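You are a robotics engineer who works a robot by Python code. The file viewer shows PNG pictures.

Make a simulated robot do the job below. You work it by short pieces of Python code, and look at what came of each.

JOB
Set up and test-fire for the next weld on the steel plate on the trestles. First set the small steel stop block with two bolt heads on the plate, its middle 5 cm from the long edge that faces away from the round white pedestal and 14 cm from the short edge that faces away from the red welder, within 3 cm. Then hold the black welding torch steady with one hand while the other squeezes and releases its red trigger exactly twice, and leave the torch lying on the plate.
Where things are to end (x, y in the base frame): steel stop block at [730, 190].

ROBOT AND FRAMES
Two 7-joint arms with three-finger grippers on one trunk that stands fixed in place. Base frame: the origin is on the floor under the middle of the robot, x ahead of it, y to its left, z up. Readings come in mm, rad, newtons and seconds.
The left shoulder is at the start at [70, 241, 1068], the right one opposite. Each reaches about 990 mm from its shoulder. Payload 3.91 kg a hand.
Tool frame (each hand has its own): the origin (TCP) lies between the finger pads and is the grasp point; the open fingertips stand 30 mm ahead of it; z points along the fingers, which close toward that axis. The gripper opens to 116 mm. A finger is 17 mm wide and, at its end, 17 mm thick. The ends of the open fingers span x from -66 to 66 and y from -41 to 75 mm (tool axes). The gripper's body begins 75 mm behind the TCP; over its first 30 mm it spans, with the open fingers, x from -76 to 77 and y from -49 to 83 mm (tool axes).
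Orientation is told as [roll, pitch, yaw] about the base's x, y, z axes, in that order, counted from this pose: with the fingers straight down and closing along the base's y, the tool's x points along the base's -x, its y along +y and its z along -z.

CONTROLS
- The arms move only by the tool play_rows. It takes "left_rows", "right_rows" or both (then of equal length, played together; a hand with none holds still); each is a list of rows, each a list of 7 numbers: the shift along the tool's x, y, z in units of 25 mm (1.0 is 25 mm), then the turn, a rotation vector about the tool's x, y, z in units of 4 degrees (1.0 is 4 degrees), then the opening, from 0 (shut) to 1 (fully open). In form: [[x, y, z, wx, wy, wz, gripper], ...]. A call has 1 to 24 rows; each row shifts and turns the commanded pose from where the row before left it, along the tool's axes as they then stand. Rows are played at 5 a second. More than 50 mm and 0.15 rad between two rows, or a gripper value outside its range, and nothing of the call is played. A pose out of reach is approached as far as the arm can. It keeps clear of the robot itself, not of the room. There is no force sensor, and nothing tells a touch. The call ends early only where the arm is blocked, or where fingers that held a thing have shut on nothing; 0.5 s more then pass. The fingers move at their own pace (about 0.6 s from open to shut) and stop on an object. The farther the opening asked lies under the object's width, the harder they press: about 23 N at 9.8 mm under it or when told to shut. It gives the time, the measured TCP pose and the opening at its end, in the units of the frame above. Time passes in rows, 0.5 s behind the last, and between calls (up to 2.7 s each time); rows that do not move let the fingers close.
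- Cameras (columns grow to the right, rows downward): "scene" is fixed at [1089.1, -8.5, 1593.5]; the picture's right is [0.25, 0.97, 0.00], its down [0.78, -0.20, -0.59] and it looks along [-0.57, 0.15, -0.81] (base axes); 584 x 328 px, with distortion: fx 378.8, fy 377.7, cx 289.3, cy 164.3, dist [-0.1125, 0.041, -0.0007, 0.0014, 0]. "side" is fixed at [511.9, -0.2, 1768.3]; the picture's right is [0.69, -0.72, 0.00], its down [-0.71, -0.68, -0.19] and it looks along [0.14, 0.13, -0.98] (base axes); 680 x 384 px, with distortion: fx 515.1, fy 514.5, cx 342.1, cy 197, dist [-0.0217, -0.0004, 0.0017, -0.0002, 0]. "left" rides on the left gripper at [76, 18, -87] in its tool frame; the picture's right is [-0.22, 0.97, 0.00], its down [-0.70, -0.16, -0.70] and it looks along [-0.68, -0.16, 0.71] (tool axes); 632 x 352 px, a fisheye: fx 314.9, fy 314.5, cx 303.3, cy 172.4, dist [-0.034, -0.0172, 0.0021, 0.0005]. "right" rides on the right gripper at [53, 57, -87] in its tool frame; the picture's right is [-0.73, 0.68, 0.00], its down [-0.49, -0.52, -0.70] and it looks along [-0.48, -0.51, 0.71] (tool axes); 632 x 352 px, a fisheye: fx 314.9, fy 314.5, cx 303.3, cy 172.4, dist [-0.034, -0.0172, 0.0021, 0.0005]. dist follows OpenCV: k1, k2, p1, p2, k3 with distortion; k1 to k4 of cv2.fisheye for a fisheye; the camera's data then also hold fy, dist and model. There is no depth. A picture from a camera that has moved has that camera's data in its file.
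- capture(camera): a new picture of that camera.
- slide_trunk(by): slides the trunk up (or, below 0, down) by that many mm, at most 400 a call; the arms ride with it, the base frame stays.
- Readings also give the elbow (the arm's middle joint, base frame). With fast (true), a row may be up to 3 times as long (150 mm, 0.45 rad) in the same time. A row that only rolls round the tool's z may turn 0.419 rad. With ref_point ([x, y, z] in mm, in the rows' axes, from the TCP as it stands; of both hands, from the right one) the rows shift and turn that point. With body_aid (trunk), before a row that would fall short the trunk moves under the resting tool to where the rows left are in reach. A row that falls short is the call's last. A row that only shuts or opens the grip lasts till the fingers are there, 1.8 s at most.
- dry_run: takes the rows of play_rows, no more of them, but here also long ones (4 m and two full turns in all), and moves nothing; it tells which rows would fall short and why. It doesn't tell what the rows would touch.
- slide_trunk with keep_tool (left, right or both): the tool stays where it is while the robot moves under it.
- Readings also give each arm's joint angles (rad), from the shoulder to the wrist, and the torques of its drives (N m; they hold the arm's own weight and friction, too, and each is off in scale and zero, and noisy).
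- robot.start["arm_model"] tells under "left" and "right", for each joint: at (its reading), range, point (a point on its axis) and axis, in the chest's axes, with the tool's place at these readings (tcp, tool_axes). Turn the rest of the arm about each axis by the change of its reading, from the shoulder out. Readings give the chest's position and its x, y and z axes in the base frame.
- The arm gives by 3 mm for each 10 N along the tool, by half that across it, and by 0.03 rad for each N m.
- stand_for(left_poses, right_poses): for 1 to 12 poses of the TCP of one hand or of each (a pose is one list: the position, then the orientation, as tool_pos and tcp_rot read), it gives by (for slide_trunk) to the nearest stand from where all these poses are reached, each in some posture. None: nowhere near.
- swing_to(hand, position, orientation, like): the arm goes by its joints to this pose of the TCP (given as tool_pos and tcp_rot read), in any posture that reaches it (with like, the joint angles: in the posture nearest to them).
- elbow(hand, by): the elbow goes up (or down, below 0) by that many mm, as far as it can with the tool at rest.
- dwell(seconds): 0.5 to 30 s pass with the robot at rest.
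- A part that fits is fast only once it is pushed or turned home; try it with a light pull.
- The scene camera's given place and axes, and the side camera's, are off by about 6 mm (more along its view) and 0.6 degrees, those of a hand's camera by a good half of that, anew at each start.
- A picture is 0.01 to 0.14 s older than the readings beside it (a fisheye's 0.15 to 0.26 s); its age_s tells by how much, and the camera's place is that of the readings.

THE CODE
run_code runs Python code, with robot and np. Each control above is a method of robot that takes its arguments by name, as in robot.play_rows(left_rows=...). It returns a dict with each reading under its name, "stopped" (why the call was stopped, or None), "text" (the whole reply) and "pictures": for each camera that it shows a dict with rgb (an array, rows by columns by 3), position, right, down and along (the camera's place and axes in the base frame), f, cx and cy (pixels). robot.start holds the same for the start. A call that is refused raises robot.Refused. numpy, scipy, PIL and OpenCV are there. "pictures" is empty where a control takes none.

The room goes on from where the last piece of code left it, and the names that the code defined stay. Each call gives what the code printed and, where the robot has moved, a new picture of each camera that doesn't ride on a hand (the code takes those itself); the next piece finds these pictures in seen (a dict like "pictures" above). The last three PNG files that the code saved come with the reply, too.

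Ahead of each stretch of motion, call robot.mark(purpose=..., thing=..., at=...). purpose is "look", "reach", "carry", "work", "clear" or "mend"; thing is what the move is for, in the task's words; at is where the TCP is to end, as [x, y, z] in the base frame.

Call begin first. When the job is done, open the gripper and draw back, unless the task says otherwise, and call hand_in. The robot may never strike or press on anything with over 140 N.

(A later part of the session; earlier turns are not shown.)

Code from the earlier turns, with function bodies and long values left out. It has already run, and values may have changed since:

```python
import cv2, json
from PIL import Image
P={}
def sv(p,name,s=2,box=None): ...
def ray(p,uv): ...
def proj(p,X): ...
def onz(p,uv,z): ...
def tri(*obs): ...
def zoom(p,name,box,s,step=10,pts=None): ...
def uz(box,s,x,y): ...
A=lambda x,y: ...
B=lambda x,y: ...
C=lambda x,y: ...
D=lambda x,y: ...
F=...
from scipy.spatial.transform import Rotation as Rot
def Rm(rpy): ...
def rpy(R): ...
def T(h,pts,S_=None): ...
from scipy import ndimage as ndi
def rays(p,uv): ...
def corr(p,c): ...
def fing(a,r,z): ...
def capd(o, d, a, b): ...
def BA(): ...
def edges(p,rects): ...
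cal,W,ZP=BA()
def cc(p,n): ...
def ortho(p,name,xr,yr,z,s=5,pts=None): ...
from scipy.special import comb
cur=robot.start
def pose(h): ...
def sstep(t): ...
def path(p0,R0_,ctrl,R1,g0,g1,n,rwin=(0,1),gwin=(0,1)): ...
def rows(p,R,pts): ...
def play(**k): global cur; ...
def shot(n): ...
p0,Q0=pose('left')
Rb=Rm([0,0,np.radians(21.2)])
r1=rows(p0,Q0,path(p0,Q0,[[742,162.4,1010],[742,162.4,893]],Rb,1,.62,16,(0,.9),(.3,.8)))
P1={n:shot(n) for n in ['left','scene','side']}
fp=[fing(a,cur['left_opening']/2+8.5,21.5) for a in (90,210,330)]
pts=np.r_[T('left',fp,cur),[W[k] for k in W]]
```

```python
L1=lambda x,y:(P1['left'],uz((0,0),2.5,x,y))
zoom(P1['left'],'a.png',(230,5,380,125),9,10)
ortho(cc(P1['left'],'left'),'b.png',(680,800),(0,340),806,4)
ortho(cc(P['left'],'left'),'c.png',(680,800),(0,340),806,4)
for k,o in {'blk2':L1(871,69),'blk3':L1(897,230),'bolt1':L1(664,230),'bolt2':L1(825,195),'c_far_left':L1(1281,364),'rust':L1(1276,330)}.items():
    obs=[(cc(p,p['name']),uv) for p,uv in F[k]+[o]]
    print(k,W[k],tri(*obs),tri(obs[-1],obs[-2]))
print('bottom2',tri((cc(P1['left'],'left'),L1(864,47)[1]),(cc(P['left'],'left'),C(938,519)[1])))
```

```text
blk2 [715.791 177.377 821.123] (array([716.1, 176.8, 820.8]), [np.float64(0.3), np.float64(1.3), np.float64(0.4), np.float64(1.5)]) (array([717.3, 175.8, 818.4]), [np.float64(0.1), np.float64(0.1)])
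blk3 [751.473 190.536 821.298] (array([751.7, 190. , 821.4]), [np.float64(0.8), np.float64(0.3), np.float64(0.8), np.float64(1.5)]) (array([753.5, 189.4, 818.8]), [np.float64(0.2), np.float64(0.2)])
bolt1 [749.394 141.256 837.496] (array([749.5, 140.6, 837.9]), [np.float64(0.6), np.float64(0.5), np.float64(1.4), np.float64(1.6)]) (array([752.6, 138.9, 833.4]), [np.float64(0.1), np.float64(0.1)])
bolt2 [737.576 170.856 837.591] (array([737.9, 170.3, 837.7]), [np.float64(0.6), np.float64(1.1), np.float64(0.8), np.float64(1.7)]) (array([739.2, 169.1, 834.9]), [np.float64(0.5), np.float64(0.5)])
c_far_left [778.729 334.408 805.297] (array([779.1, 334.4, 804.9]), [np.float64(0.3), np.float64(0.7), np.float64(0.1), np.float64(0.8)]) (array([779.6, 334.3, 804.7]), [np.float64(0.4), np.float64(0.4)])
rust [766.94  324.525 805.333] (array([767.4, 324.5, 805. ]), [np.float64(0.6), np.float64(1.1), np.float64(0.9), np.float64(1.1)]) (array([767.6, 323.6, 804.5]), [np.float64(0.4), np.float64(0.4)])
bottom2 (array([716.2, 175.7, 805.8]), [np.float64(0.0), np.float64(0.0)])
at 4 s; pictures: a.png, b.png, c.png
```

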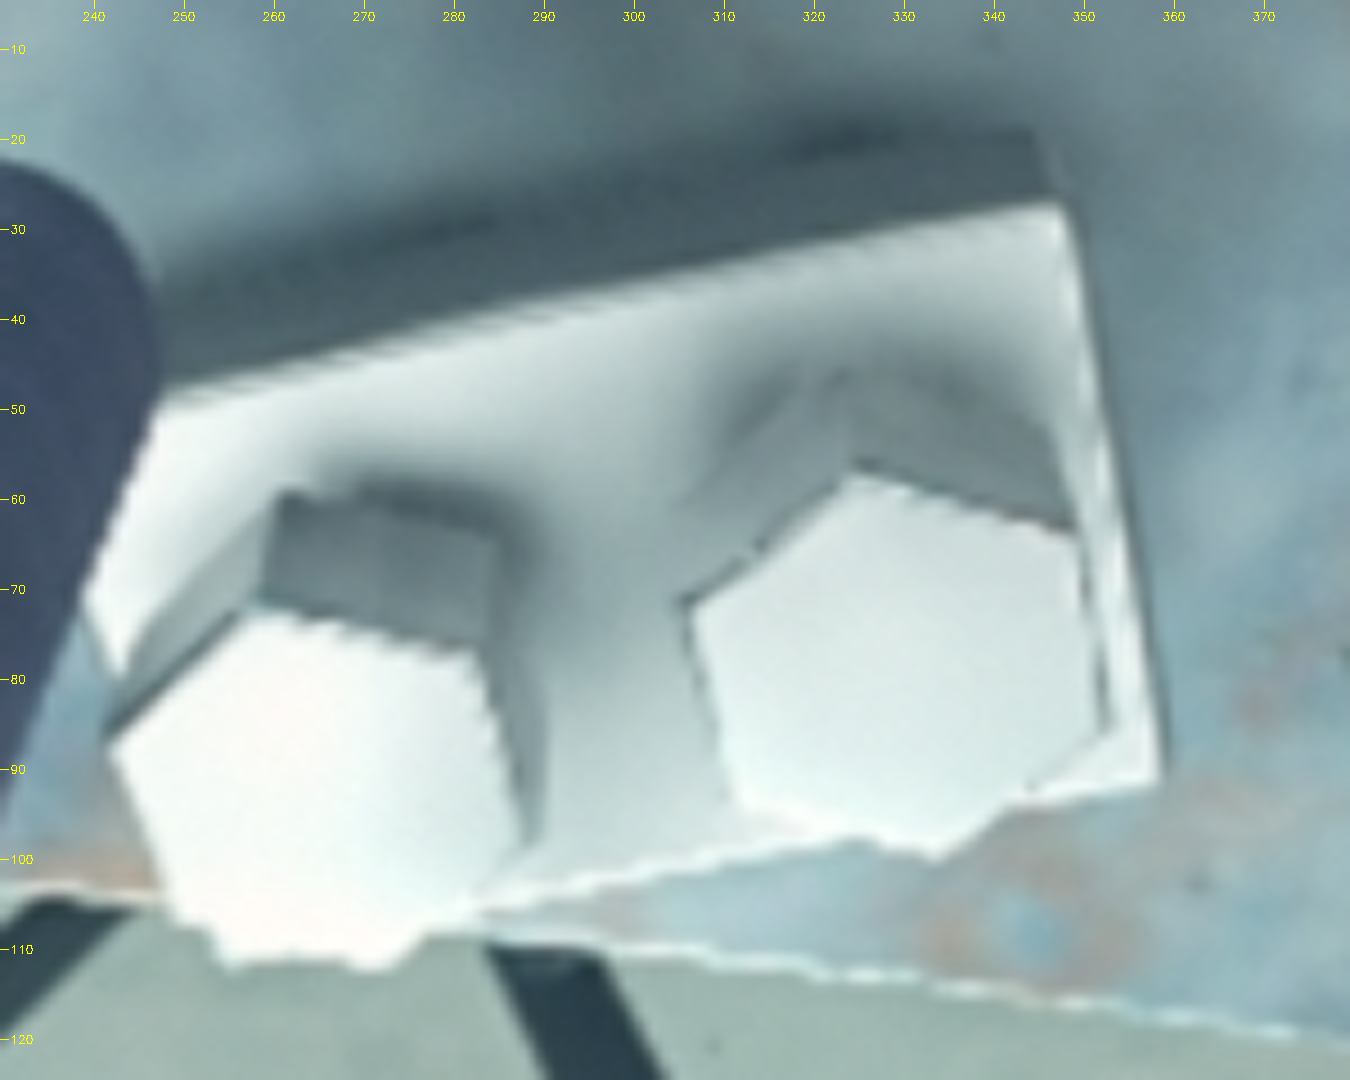

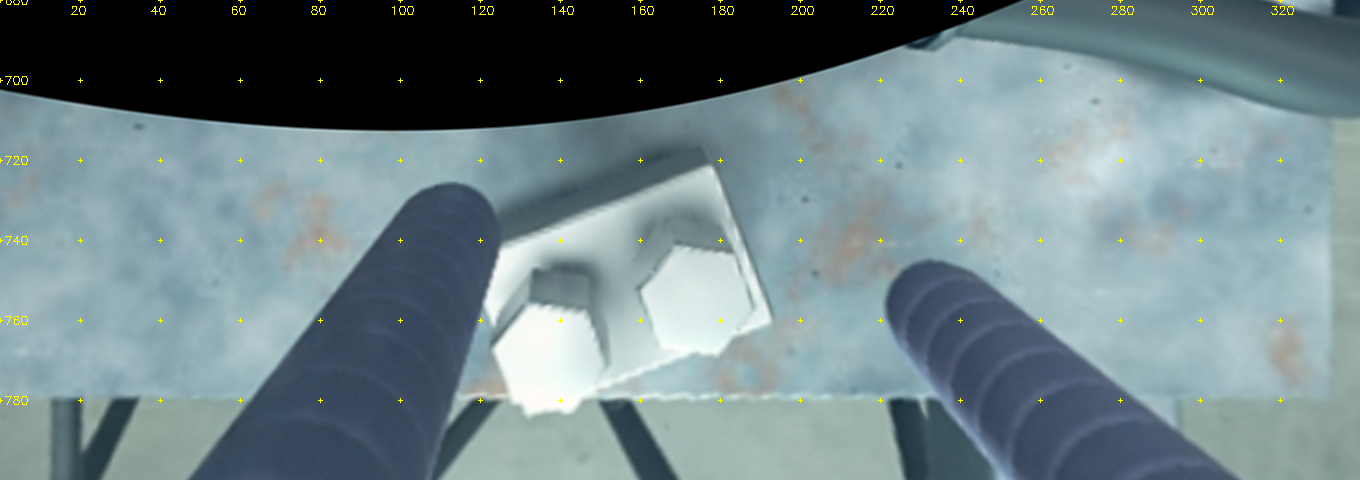

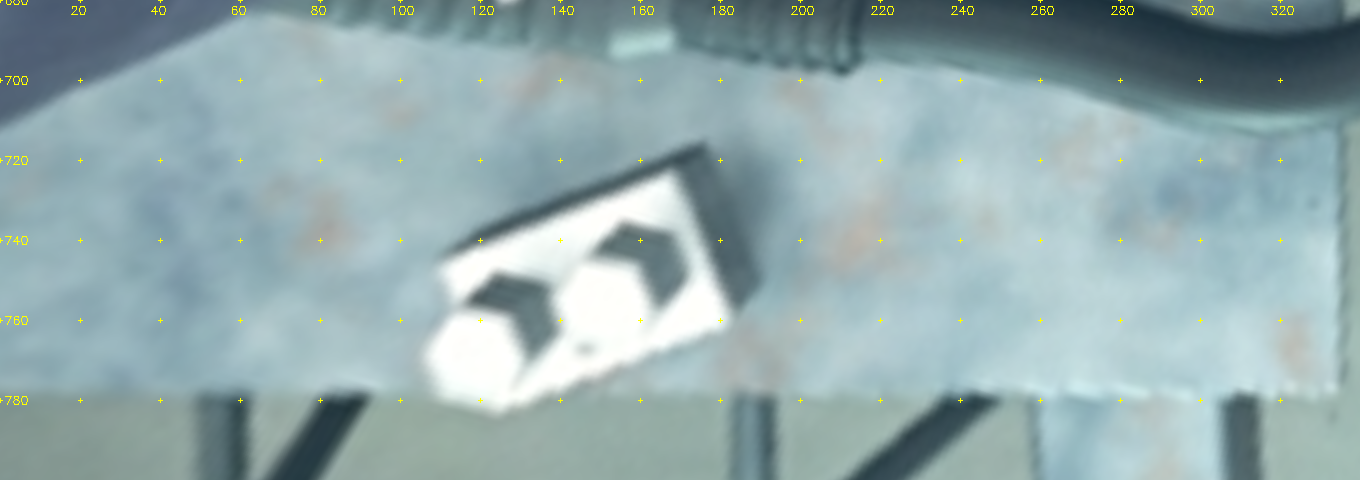

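```python
robot.mark(purpose='reach',thing='steel stop block',at=[743,161,837])
p0,Q0=pose('left')
pts=path(p0,Q0,[[743,161.2,865],[743,161.2,837.3]],Rb,.62,.56,7,gwin=(0,.6))
r=rows(p0,Q0,pts)+[[0]*6+[g] for g in (.49,.42,.35,.28,.28)]
play(left_rows=r)
S2=cur
P2={n:shot(n) for n in ['left','scene']}
zoom(cc(P2['left'],'left'),'a.png',(0,0,632,352),2.5,40)
zoom(cc(P2['scene'],'scene'),'b.png',(250,130,410,260),6,10)
```

```text
clock: 8.1
left_tool_pos: [742.9, 163.2, 838.6]
left_tcp_rot: [0.004, 0.0, 0.37]
left_opening: 48.3
left_joint angles: [2.159, -0.218, -0.117, 1.15, 0.583, -1.196, 0.681]
left_joint torques: [43.52, 1.86, -3.28, -12.51, -0.14, -0.31, -0.08]
left_elbow: [387.3, 164.4, 1242.1]
right_tool_pos: [580.1, -124.1, 1081.5]
right_tcp_rot: [0.002, 0.001, -0.001]
right_opening: 116.1
right_joint angles: [2.466, 0.506, 0.962, 1.618, 1.759, 1.796, -2.866]
right_joint torques: [30.32, 3.03, 11.79, -10.73, -0.14, -0.3, 0.05]
right_elbow: [293.6, -394.7, 1321.4]
left joints allow a turn about the tool's z of: [4.538, -1.396]
trunk travel left (down, up): [-605.0, 235.0]
chest position: [5.0, -0.5, 1068.7]
chest axes: [[1.0, 0.0, -0.0047], [0.0, 1.0, 0.001], [0.0047, -0.001, 1.0]]
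at 8 s; pictures: scene, side, a.png, b.png
```

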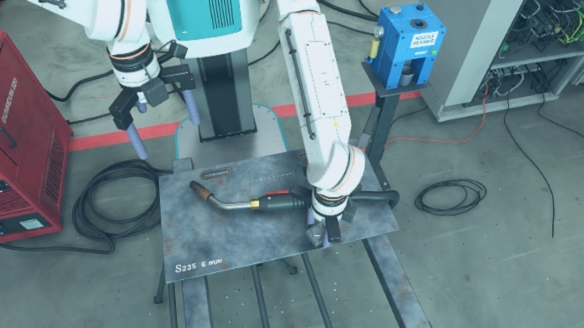

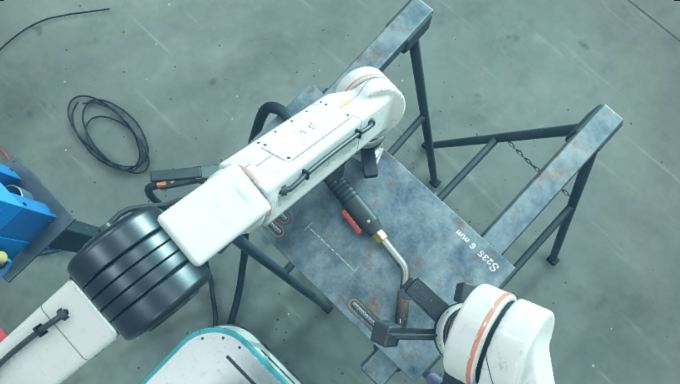

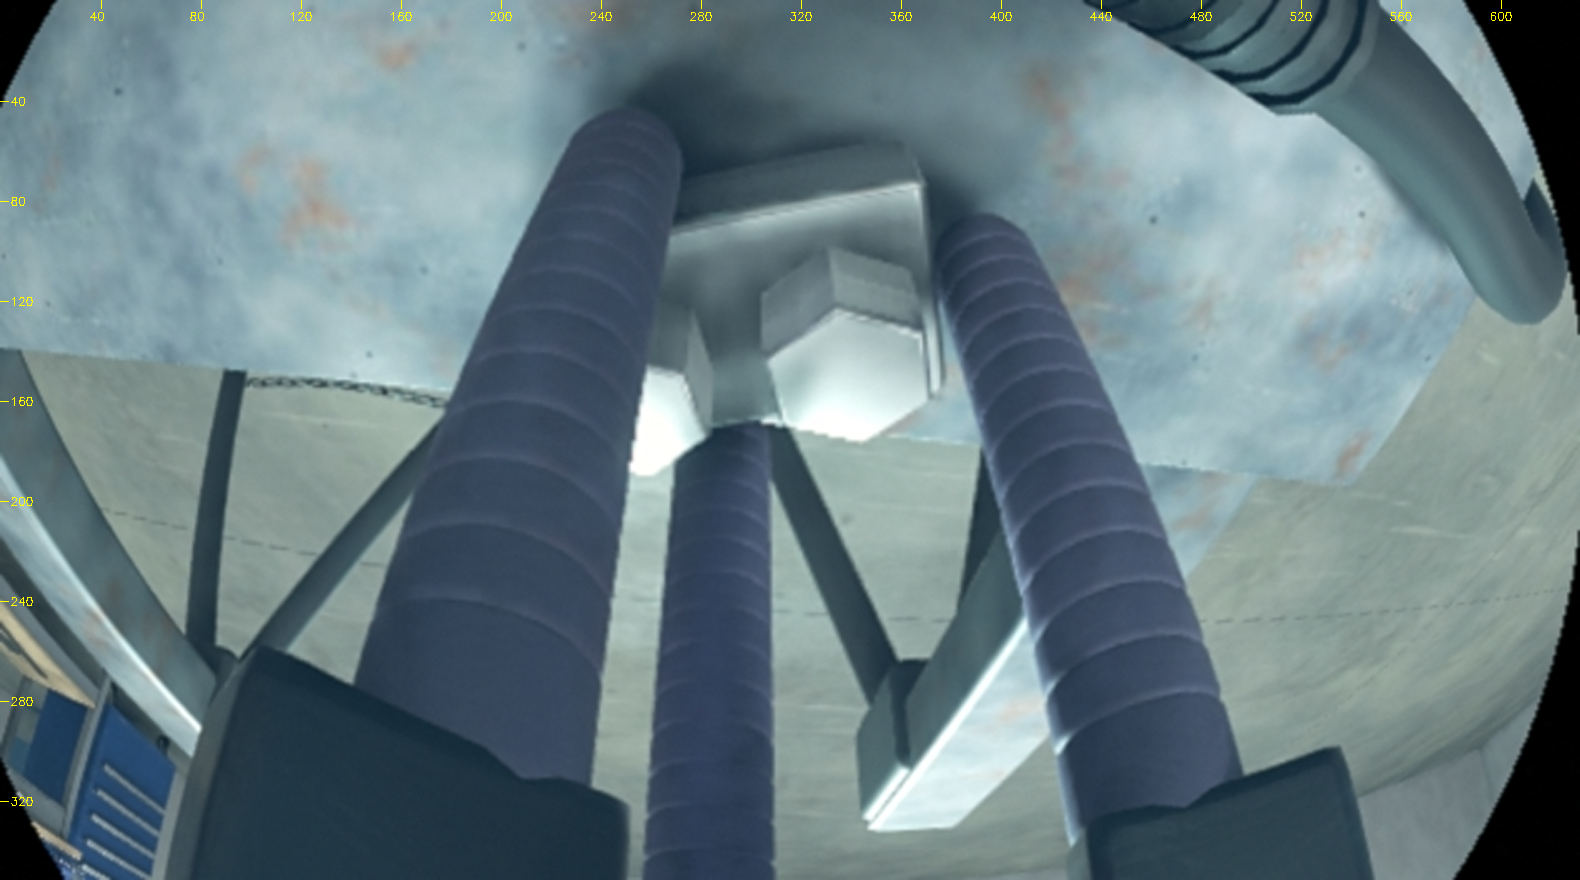

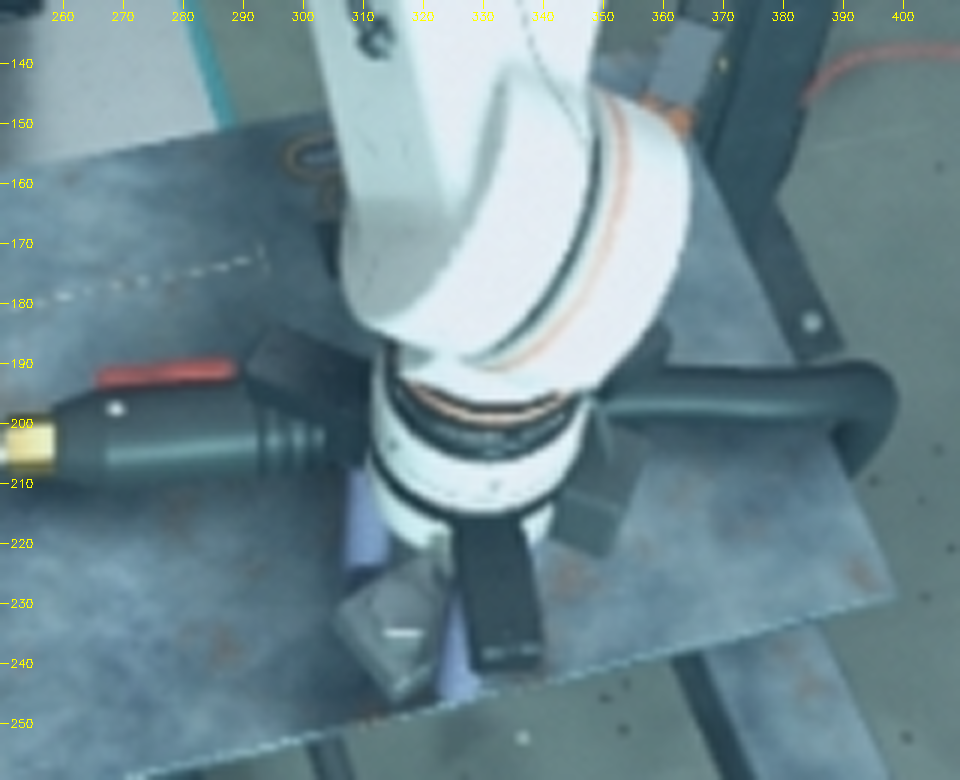

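```python
p0,Q0=pose('left')
p1=p0+[-15.5,38,-0.3]
robot.mark(purpose='carry',thing='steel stop block',at=[float(v) for v in p1.round()])
pts=path(p0,Q0,[p0+[0,0,28],p1+[0,0,28],p1],Q0,.28,.28,11)
play(left_rows=rows(p0,Q0,pts))
S3=cur
P3={n:shot(n) for n in ['left','scene']}
zoom(cc(P3['left'],'left'),'a.png',(0,0,632,352),2.5,40)
ortho(cc(P3['left'],'left'),'b.png',(660,800),(100,340),818.5,5)
```

```text
clock: 10.6
left_tool_pos: [728.3, 201.9, 838.1]
left_tcp_rot: [0.003, 0.0, 0.369]
left_opening: 48.3
left_joint angles: [2.206, -0.171, -0.129, 1.251, 0.555, -1.136, 0.6]
left_joint torques: [42.5, 1.06, -2.01, -12.1, 0.06, -0.17, -0.1]
left_elbow: [386.8, 184.0, 1256.8]
right_tool_pos: [579.9, -123.9, 1081.7]
right_tcp_rot: [0.002, 0.001, -0.001]
right_opening: 116.1
right_joint angles: [2.466, 0.506, 0.962, 1.62, 1.759, 1.796, -2.866]
right_joint torques: [29.35, 2.29, 11.38, -11.35, 0.1, -0.19, -0.04]
right_elbow: [293.6, -394.7, 1321.4]
left joints allow a turn about the tool's z of: [4.538, -1.571]
trunk travel left (down, up): [-605.0, 235.0]
chest position: [4.8, -0.4, 1068.8]
chest axes: [[1.0, 0.0, -0.0045], [0.0, 1.0, 0.0008], [0.0045, -0.0008, 1.0]]
at 11 s; pictures: scene, side, a.png, b.png
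```

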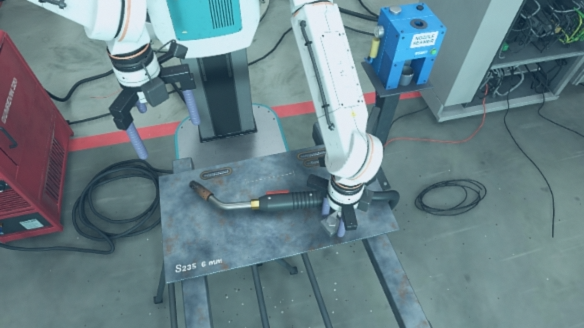

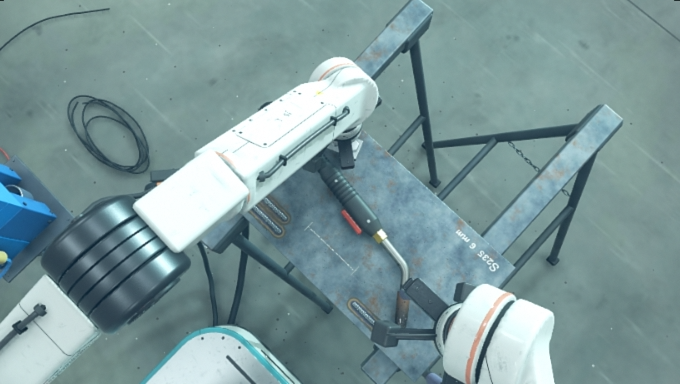

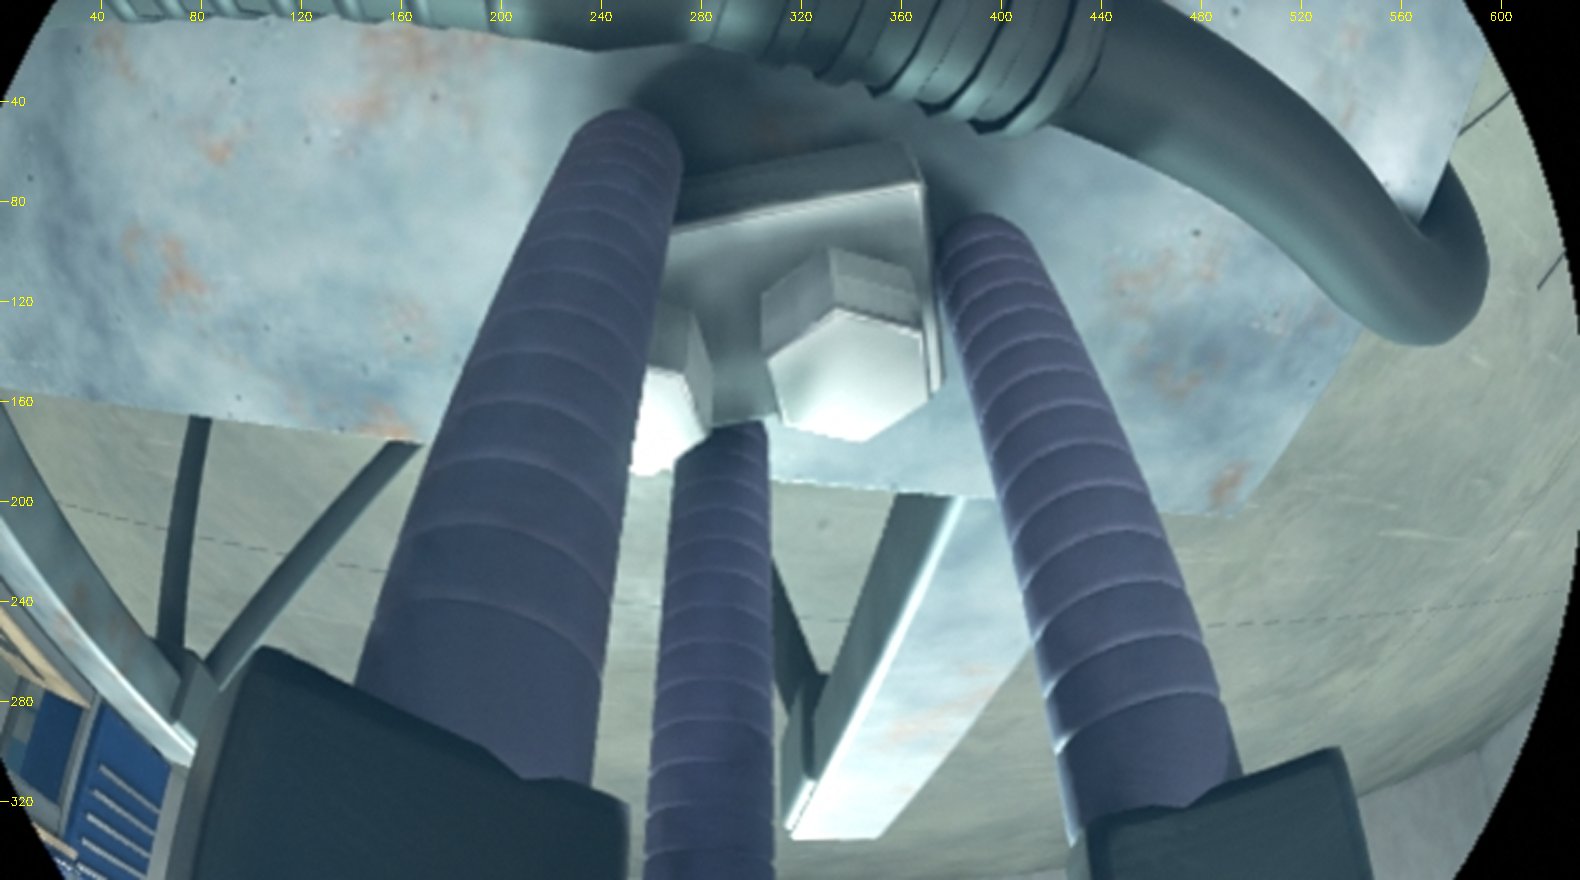

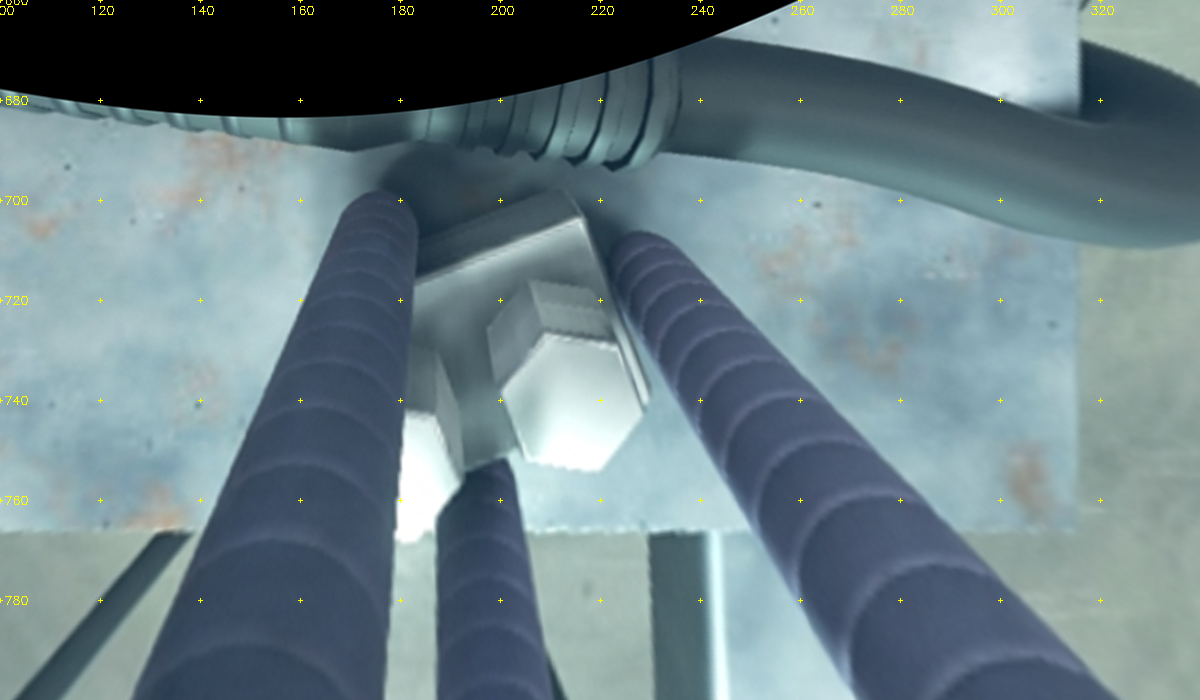

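```python
from scipy.spatial import cKDTree
th=np.radians(8.2);O=np.array([650.7,57,0]);tv=np.array([np.sin(th),np.cos(th),0]);nv=np.array([np.cos(th),-np.sin(th),0]);ez=np.array([0,0,1.])
def snz(X): X=np.atleast_2d(X)-O;return np.c_[X@tv,X@nv,X[:,2]]
def grip(s,n,z,psi,tilt):
    R=Rot.from_rotvec(-nv*np.radians(tilt)).as_matrix()@Rm([0,0,np.radians(psi)])
    return O+s*tv+n*nv+z*ez-21.5*R[:,2],R
def boxp(a,r0,r1,w,z0,z1):
    g=np.array(np.meshgrid(np.linspace(r0,r1,14),np.linspace(-w,w,6),np.linspace(z0,z1,7))).reshape(3,-1).T
    return g@Rot.from_euler('z',a,degrees=True).as_matrix().T
def cylp(c,r,z0,z1): return np.array([[c[0]+r*np.cos(a),c[1]+r*np.sin(a),z] for a in np.linspace(0,6.28,30) for z in np.linspace(z0,z1,20)])
def model(h,r):
    sp=np.random.default_rng(0).normal(size=(1500,3));sp=sp/np.linalg.norm(sp,axis=1)[:,None]*64+[0,0,-225]
    return {'fing':np.concatenate([cylp(fing(a,r,0),8.5,-45,26) for a in(90,210,330)]),
     'rail':np.concatenate([boxp(a,0,83,10,-95,-68) for a in(90,210,330)]+[boxp(a,r-12,r+16,10,-70,-42) for a in(90,210,330)]),
     'body':np.r_[cylp([0,0],38,-170,-55),boxp(150,35,68,16,-108,-62),boxp(13.3 if h=='left' else 47,60,112,16,-125,-75)],'wrist':sp}
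def gap(L,rl,R_,rr):
    a=model('left',rl);b=model('right',rr);o={}
    for i in a:
        t=cKDTree(L[0]+a[i]@L[1].T)
        for j in b:o[i+'/'+j]=round(float(t.query(R_[0]+b[j]@R_[1].T)[0].min()),1)
    return sorted(o.items(),key=lambda x:x[1])[:5]
GL=grip(102.5,-7.4,824.8,17,13);GR=grip(26,7,823.8,-159.7,-11)
print(GL[0],rpy(GL[1]),GL[1][:,2],GR[0],rpy(GR[1]),GR[1][:,2])
for G_,rs in((GL,(46,36)),(GR,(51,39))):
    for r in rs:print(r,snz(G_[0]+np.array([fing(a,r,21.5) for a in(90,210,330)])@G_[1].T).round(1).tolist())
print(gap(GL,36,GR,51))
up=lambda G_,d:(G_[0]-d*G_[1][:,2],G_[1])
for d in(20,40,60):print(d,gap(GL,46,up(GR,d),51))
print(gap(up(GL,48),46,up(GR,55),51))
print(robot.stand_for(left_poses=[list(map(float,np.r_[GL[0],rpy(GL[1])]))],right_poses=[list(map(float,np.r_[GR[0],rpy(GR[1])]))])['text'])
def trap(u,a=.13):
    u=np.clip(u,0,1);v=1/(1-a)
    return v*u*u/(2*a) if u<a else (1-v*(1-u)**2/(2*a) if u>1-a else v*(u-a/2))
pl,Ql=pose('left');pr,Qr=pose('right')
HL=up(GL,48);HR=up(GR,55)
ptsL=[(pl,Ql,.44),(pl,Ql,.5),(pl,Ql,.5)]+path(pl,Ql,[pl+[0,0,70],pl+[0,0,95],up(GL,78)[0],HL[0]],GL[1],.5,.65,21,(.4,.95),(.5,.8))
ptsR=path(pr,Qr,[up(GR,190)[0],HR[0]],GR[1],1,.735,24,gwin=(.4,.8))
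rv=Rot.from_matrix(GR[1]@Qr.T).as_rotvec();print(rv)
ptsR=[(p,Rot.from_rotvec(rv*trap((i+1)/24)).as_matrix()@Qr,g) for i,(p,_,g) in enumerate(ptsR)]
rl=rows(pl,Ql,ptsL);rr=rows(pr,Qr,ptsR)
print(np.array([p for p,_,_ in ptsL]).round(0).tolist())
print(robot.dry_run(left_rows=rl,right_rows=rr)['text'])
ix=[3,7,11,15,19,23]
print(robot.dry_run(left_rows=rows(pl,Ql,[ptsL[i] for i in ix]+[(*GL,.65),(*GL,.47)]),right_rows=rows(pr,Qr,[ptsR[i] for i in ix]+[(*HR,.735),(*GR,.735)]))['text'])
```

```text
[658.685 164.295 845.749] [-0.206  0.096  0.287] [-0.032 -0.223 -0.974] [660.752  77.675 844.905] [-0.169  0.091 -2.795] [ 0.027  0.189 -0.982]
46 [[143.1, -27.0, 815.4], [98.7, 38.4, 825.7], [65.7, -33.7, 833.3]]
36 [[134.2, -22.7, 817.5], [99.6, 28.5, 825.5], [73.7, -27.9, 831.4]]
51 [[-18.0, 31.3, 815.2], [27.3, -44.0, 824.1], [68.7, 33.6, 832.1]]
39 [[-7.6, 25.6, 817.3], [27.0, -32.0, 824.0], [58.6, 27.4, 830.1]]
[('fing/fing', 13.9), ('body/rail', 24.3), ('rail/rail', 27.1), ('body/fing', 31.1), ('rail/body', 31.5)]
20 [('fing/fing', 21.1), ('body/rail', 27.8), ('body/fing', 31.0), ('rail/body', 31.5), ('rail/rail', 32.8)]
40 [('fing/fing', 29.2), ('body/fing', 31.0), ('rail/rail', 33.2), ('body/rail', 34.2), ('rail/fing', 34.5)]
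60 [('body/fing', 31.0), ('rail/fing', 34.5), ('fing/fing', 37.4), ('rail/rail', 40.3), ('body/rail', 41.1)]
[('fing/fing', 35.3), ('body/rail', 40.4), ('rail/body', 45.3), ('body/fing', 48.4), ('rail/rail', 49.4)]
by: 0.0
[ 0.084  0.26  -2.774]
[[728.0, 202.0, 838.0], [728.0, 202.0, 838.0], [728.0, 202.0, 838.0], [728.0, 202.0, 839.0], [728.0, 202.0, 842.0], [728.0, 202.0, 846.0], [728.0, 202.0, 852.0], [728.0, 202.0, 859.0], [728.0, 202.0, 867.0], [727.0, 202.0, 876.0], [726.0, 201.0, 886.0], [724.0, 200.0, 896.0], [719.0, 199.0, 905.0], [712.0, 197.0, 913.0], [703.0, 194.0, 917.0], [694.0, 191.0, 918.0], [685.0, 187.0, 916.0], [677.0, 184.0, 913.0], [670.0, 181.0, 909.0], [665.0, 179.0, 905.0], [662.0, 177.0, 900.0], [661.0, 176.0, 896.0], [660.0, 175.0, 893.0], [660.0, 175.0, 893.0]]
every row is in reach
every row is in reach
at 11 s; pictures: scene, side
```

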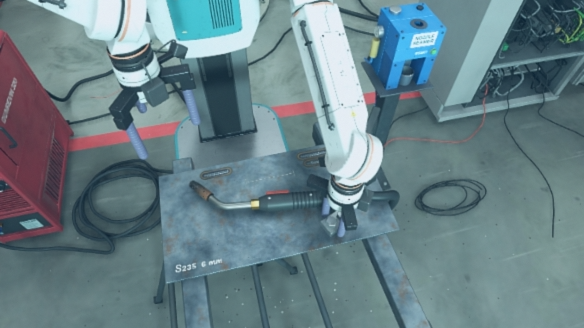

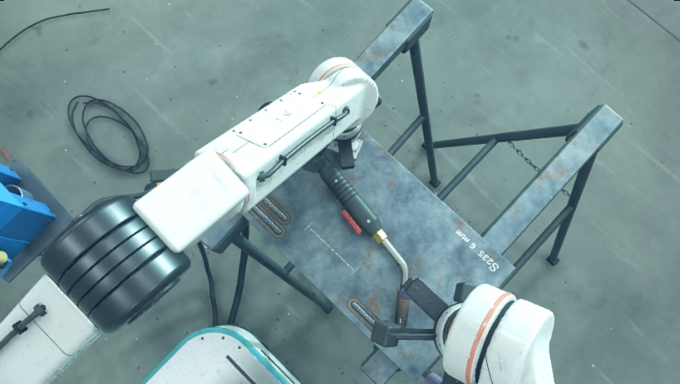

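```python
pl,Ql=pose('left')
robot.mark(purpose='clear',thing='steel stop block',at=[728,202,882])
pts=[(pl,Ql,.45),(pl,Ql,.5),(pl,Ql,.5)]+path(pl,Ql,[pl+[0,0,44]],Ql,.5,.5,5)
cur=robot.play_rows(left_rows=rows(pl,Ql,pts));print(cur['stopped'],cur['left_tool_pos'],cur['left_opening'])
assert cur['stopped'] is None and cur['left_opening']>54
robot.mark(purpose='reach',thing='black welding torch',at=[float(v) for v in GL[0].round()])
pl,Ql=pose('left')
pts=path(pl,Ql,[pl+[-8,0,26],up(GL,72)[0],HL[0]],GL[1],.5,.65,9,(.05,.95),(.2,.7))
play(left_rows=rows(pl,Ql,pts))
S4=cur
P4={n:shot(n) for n in ['left','scene','side']}
zoom(cc(P4['left'],'left'),'a.png',(0,0,632,352),2.5,40)
fpL=GL[0]+np.array([fing(a,r,21.5) for a in(90,210,330) for r in (46,36)])@GL[1].T
ortho(cc(P4['left'],'left'),'b.png',(600,800),(0,280),825,5,fpL)
```

```text
None [726.9, 200.7, 881.8] 58.3
clock: 14.8
left_tool_pos: [660.0, 177.3, 892.6]
left_tcp_rot: [-0.208, 0.098, 0.289]
left_opening: 74.5
left_joint angles: [2.431, -0.045, -0.016, 1.522, 0.641, -1.129, 0.422]
left_joint torques: [35.78, 0.35, 0.12, -11.59, 0.27, -0.24, -0.06]
left_elbow: [335.3, 223.6, 1324.8]
right_tool_pos: [579.9, -123.9, 1081.6]
right_tcp_rot: [0.002, 0.001, -0.001]
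right_opening: 116.1
right_joint angles: [2.464, 0.504, 0.96, 1.616, 1.759, 1.796, -2.868]
right_joint torques: [29.85, 2.74, 11.45, -11.36, 0.06, -0.09, 0.03]
right_elbow: [294.5, -397.1, 1320.4]
left joints allow a turn about the tool's z of: [4.538, -1.92]
trunk travel left (down, up): [-605.0, 235.0]
chest position: [4.3, -0.3, 1068.4]
chest axes: [[1.0, 0.0, -0.004], [0.0, 1.0, 0.0007], [0.004, -0.0007, 1.0]]
at 15 s; pictures: scene, side, a.png, b.png
```

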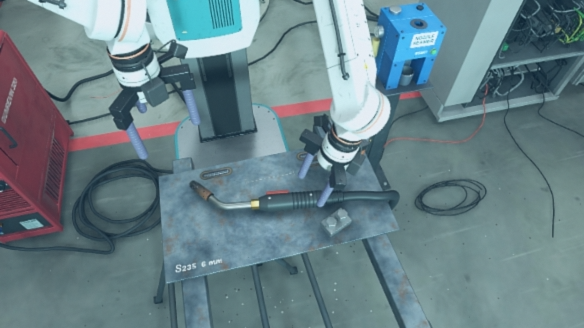

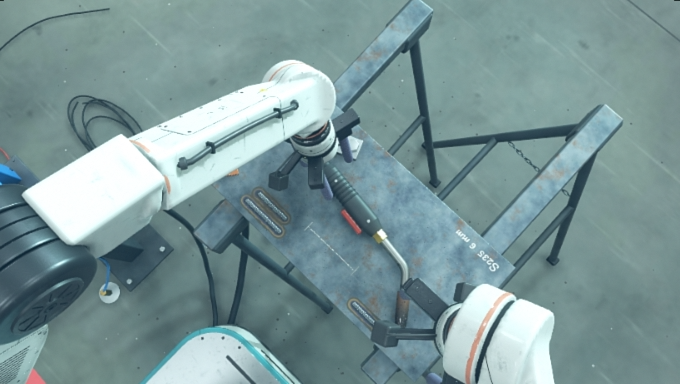

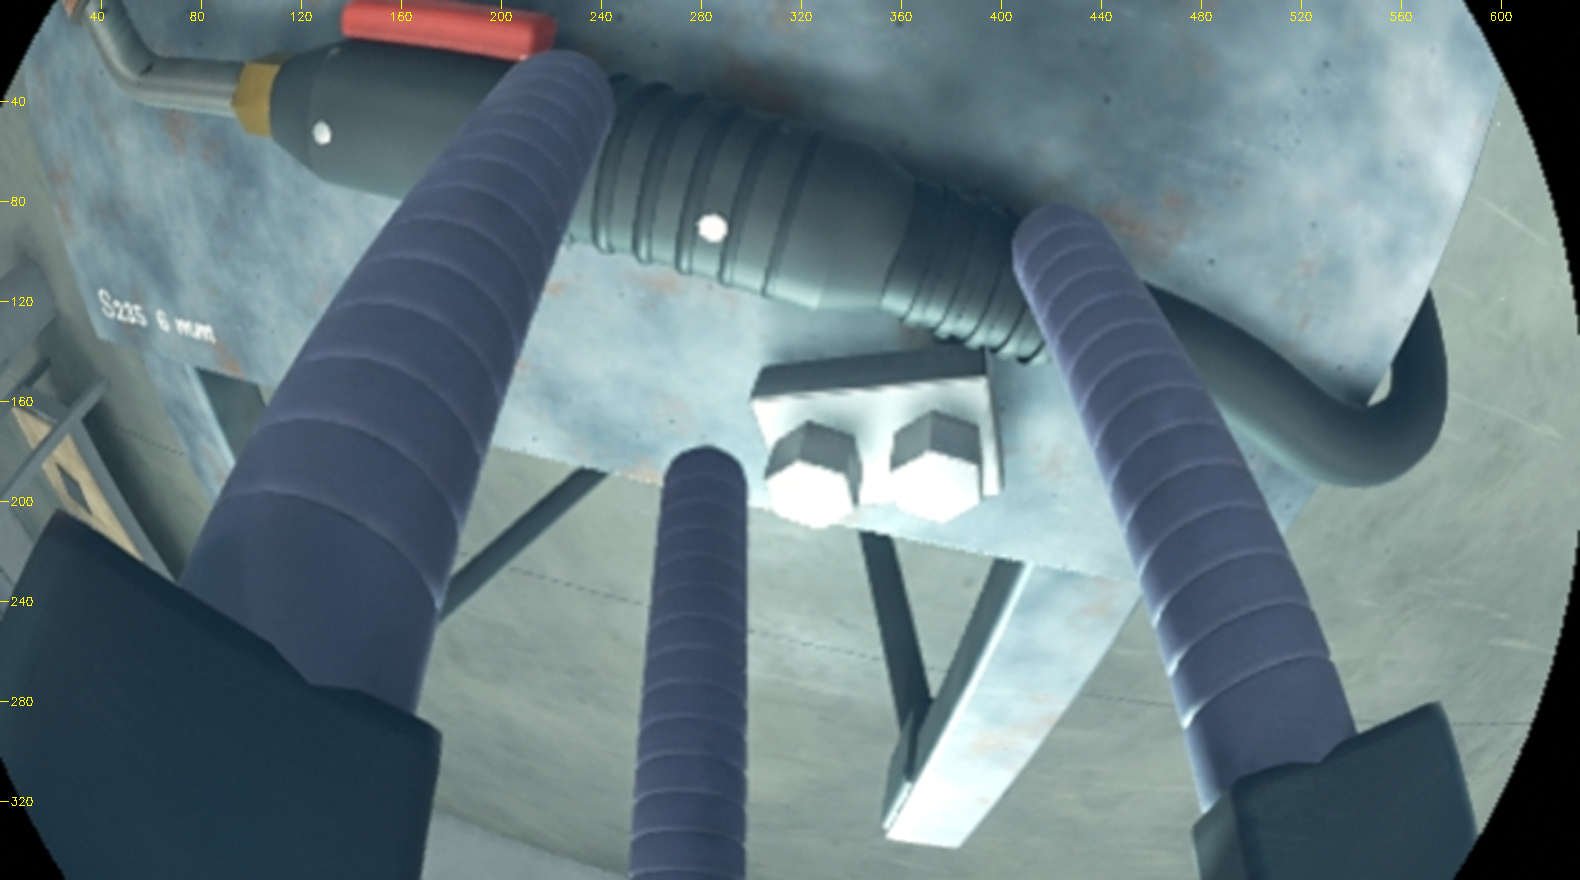

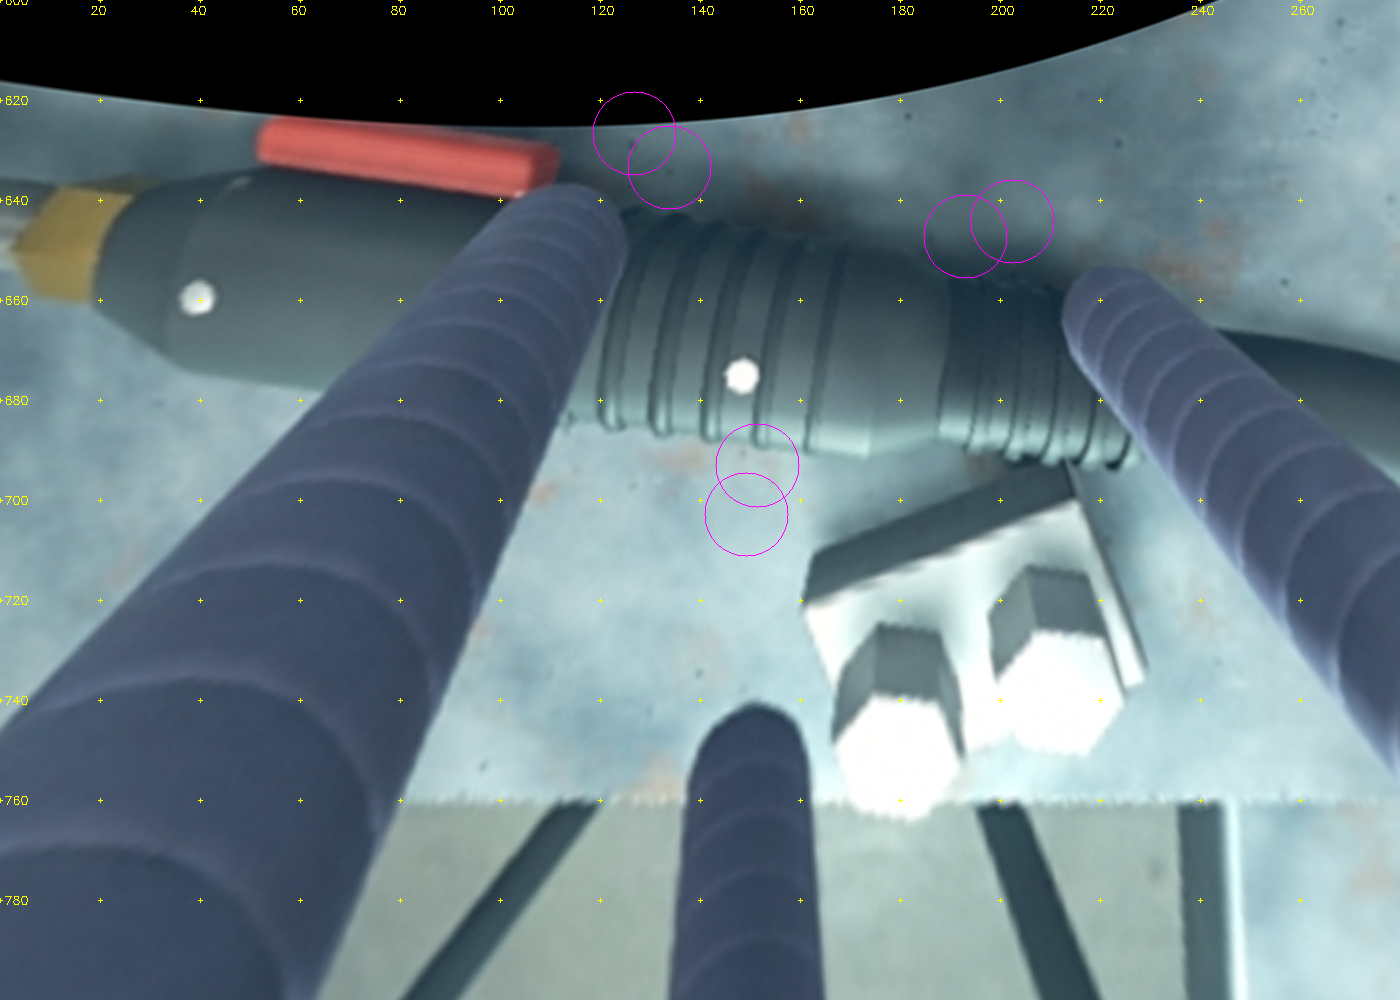

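```python
c4=cc(P4['left'],'left')
for k,uv in {'screw_rear':(712,228),'screw_front':(322,133)}.items():
    obs=[(cc(p,p['name']),u) for p,u in F[k]]+[(c4,uz((0,0),2.5,*uv))]
    print(k,tri(*obs),snz(tri(*obs)[0]),snz(onz(c4,obs[-1][1],843)))
def tang(p,xy,z=825):
    o=snz(p['position'])[0];q=snz([xy[0],xy[1],z])[0];d=(q-o)[1:];d/=np.linalg.norm(d);N=np.array([-d[1],d[0]]);return N,N@q[1:]
c0=cc(P['left'],'left');c3=cc(P3['left'],'left');cs=cc(P['side'],'side');ce=cc(P['scene'],'scene')
Ls=[(tang(c4,(650.5,176)),-1),(tang(c4,(691,172)),1),(tang(c3,(690,171),818.5),1),(tang(c0,(686.5,165),825.3),1),(tang(c0,(648.3,183),825.3),-1),(tang(cs,(649,177),825.3),-1),(tang(cs,(684.5,177),825.3),1),(tang(ce,(644,179),825.3),-1)]
Am=np.array([[*N,sg] for (N,c),sg in Ls]);bm=np.array([c for (N,c),sg in Ls]);x=np.linalg.lstsq(Am,bm,rcond=None)[0];print(x,Am@x-bm)
print(np.linalg.solve(Am[:2][:,[0,2]],bm[:2]-Am[:2,1]*823.7))
print('block',(onz(c4,uz((0,0),2.5,752,402),818.5)+onz(c4,uz((0,0),2.5,1000,494),818.5))/2)
```

```text
screw_rear (array([662.8, 154.1, 845.8]), [np.float64(0.4), np.float64(0.3), np.float64(0.9), np.float64(1.1)]) [[ 97.833  -1.873 845.8  ]] [[ 97.021   0.981 843.   ]]
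screw_front (array([649.5,  60. , 846.2]), [np.float64(0.4), np.float64(0.7), np.float64(0.9)]) [[  2.798  -1.616 846.2  ]] [[  0.36    1.011 843.   ]]
[ -1.125 829.152  17.84 ] [-1.366 -0.512 -1.449  0.767  1.437  0.157  1.153 -0.269]
[ 2.708 18.117]
block [734.958 195.516 818.5  ]
at 15 s; pictures: none, as the robot has not moved
```

```python
fp=T('left',[fing(a,S4['left_opening']/2+8.5,21.5) for a in (90,210,330)],S4)
zoom(cc(P4['scene'],'scene'),'a.png',(270,140,390,245),9,10,fp)
zoom(cc(P4['side'],'side'),'b.png',(270,110,390,215),9,10,fp)
def orth(p,z,xr=(500,780),yr=(-195,335),s=2):
    ys=np.arange(yr[0],yr[1],1/s);xs=np.arange(xr[0],xr[1],1/s)
    Y,X=np.meshgrid(ys,xs);uv=proj(p,np.c_[X.ravel(),Y.ravel(),np.full(X.size,z)]).astype(np.float32)
    return cv2.remap(np.ascontiguousarray(p['rgb']),uv[:,0].reshape(X.shape),uv[:,1].reshape(X.shape),cv2.INTER_CUBIC)
views=[P['side'],P['scene'],P['left'],P1['left'],P2['left'],P3['left'],P4['left'],P['right']]
OI=[orth(cc(v,v['name']),806) for v in views]
Image.fromarray(np.vstack([np.hstack([OI[i][280:],OI[i+1][280:]]) for i in (0,2,4,6)])).save('c.png')
```

```text
at 15 s; pictures: a.png, b.png
```

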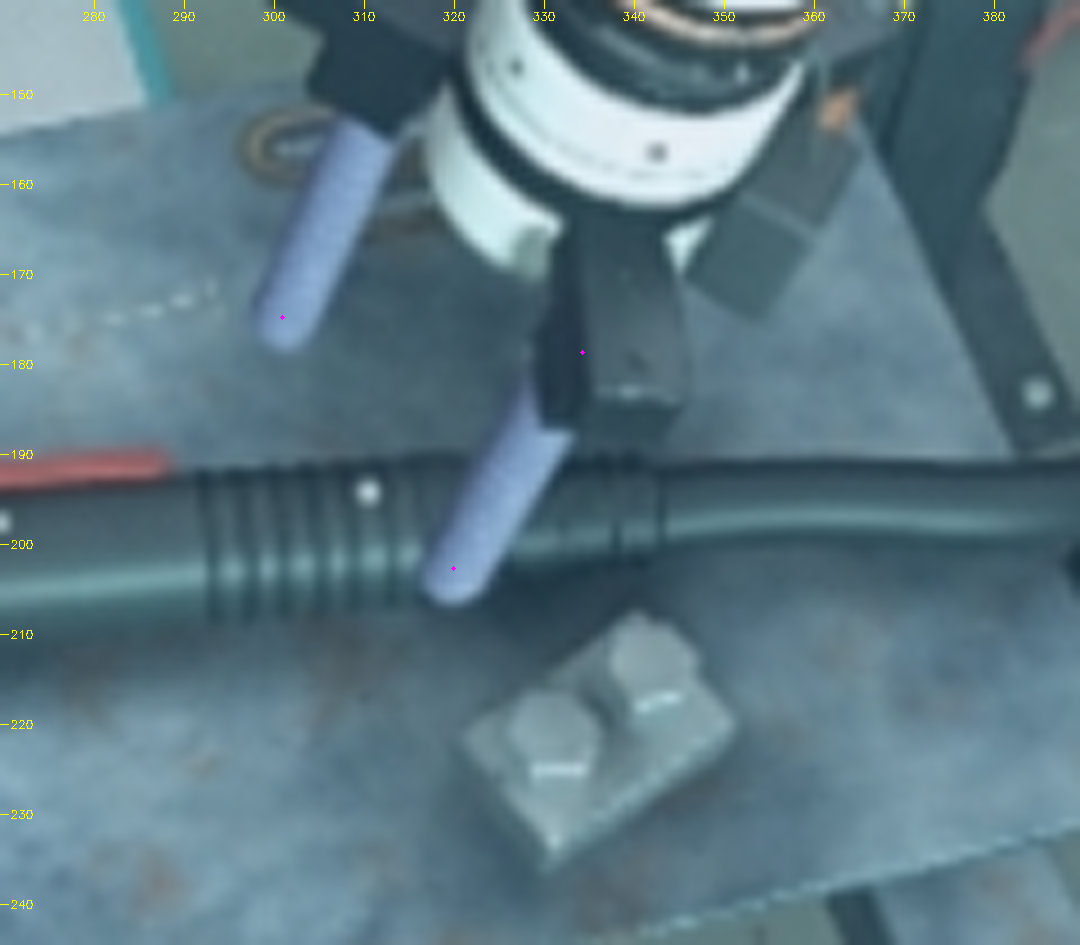

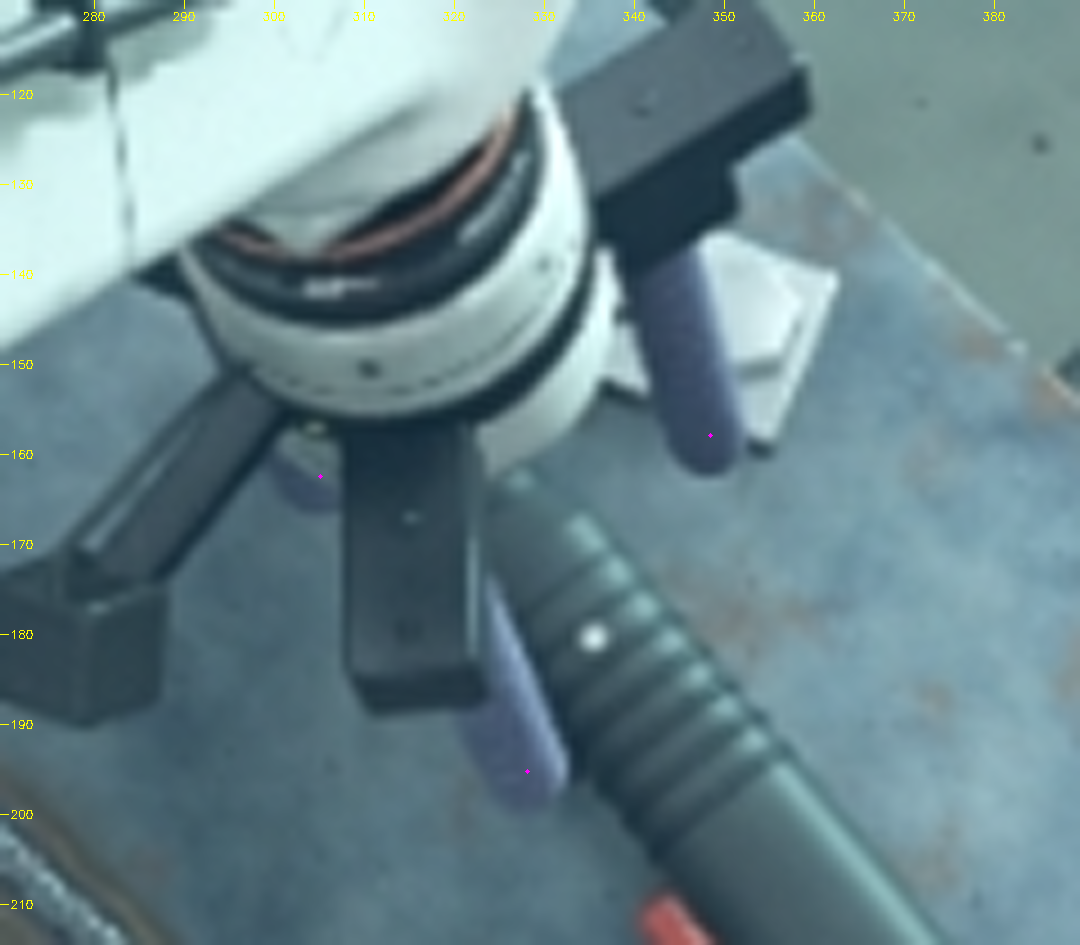

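```python
def feat(im):
    im=im.astype(np.float32);g=(im[...,0]-im[...,2])/(im.sum(2)+30)
    return ndi.gaussian_filter(g,3)-ndi.gaussian_filter(g,14)
FI=[feat(i) for i in OI];zs=[]
for (x,y) in [(736,80),(738,215),(706,100),(766,323),(770,-60),(770,186),(697,137),(776,127)]:
    i=int((x-500)*2);j=int((y+195)*2);obs=[];ids=[]
    pad=[np.pad(f,60,mode='constant') for f in FI];tpl=pad[0][i+60-26:i+60+26,j+60-26:j+60+26]
    for k,f in enumerate(pad):
        m=cv2.matchTemplate(f[i+60-42:i+60+42,j+60-42:j+60+42],tpl,cv2.TM_CCOEFF_NORMED);_,v,_,l=cv2.minMaxLoc(m)
        if v>.72:
            p=cc(views[k],views[k]['name']);d=((l[1]-16)/2,(l[0]-16)/2);obs.append((p,proj(p,[x+d[0],y+d[1],806])[0]));ids.append((k,d))
    if len(obs)>2:print((x,y),tri(*obs)[0],ids)
```

```text
(736, 80) [736.2  79.4 807. ] [(0, (0.0, 0.0)), (1, (0.0, -0.5)), (2, (0.0, 0.0)), (3, (1.5, -1.5)), (4, (0.0, -2.5)), (5, (1.5, -1.5))]
(738, 215) [737.9 214.  806.1] [(0, (0.0, 0.0)), (1, (-0.5, -0.5)), (2, (-0.5, -1.0)), (3, (0.5, -2.5))]
(706, 100) [706.1  99.5 807. ] [(0, (0.0, 0.0)), (1, (-0.5, -1.0)), (2, (-0.5, -0.5)), (5, (2.0, -2.0))]
(766, 323) [766.7 322.1 805. ] [(0, (0.0, 0.0)), (1, (0.5, 0.0)), (2, (-1.0, -1.0)), (3, (0.5, -3.0)), (4, (0.0, -1.5)), (5, (1.0, -4.0))]
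(770, -60) [770.1 -60.1 806.6] [(0, (0.0, 0.0)), (1, (0.0, -0.5)), (2, (-1.0, 1.0)), (3, (0.5, -1.0)), (6, (2.5, -2.5))]
(776, 127) [775.6 127.1 806.8] [(0, (0.0, 0.0)), (1, (-0.5, 1.0)), (5, (0.0, -1.0))]
at 15 s; pictures: none, as the robot has not moved
```

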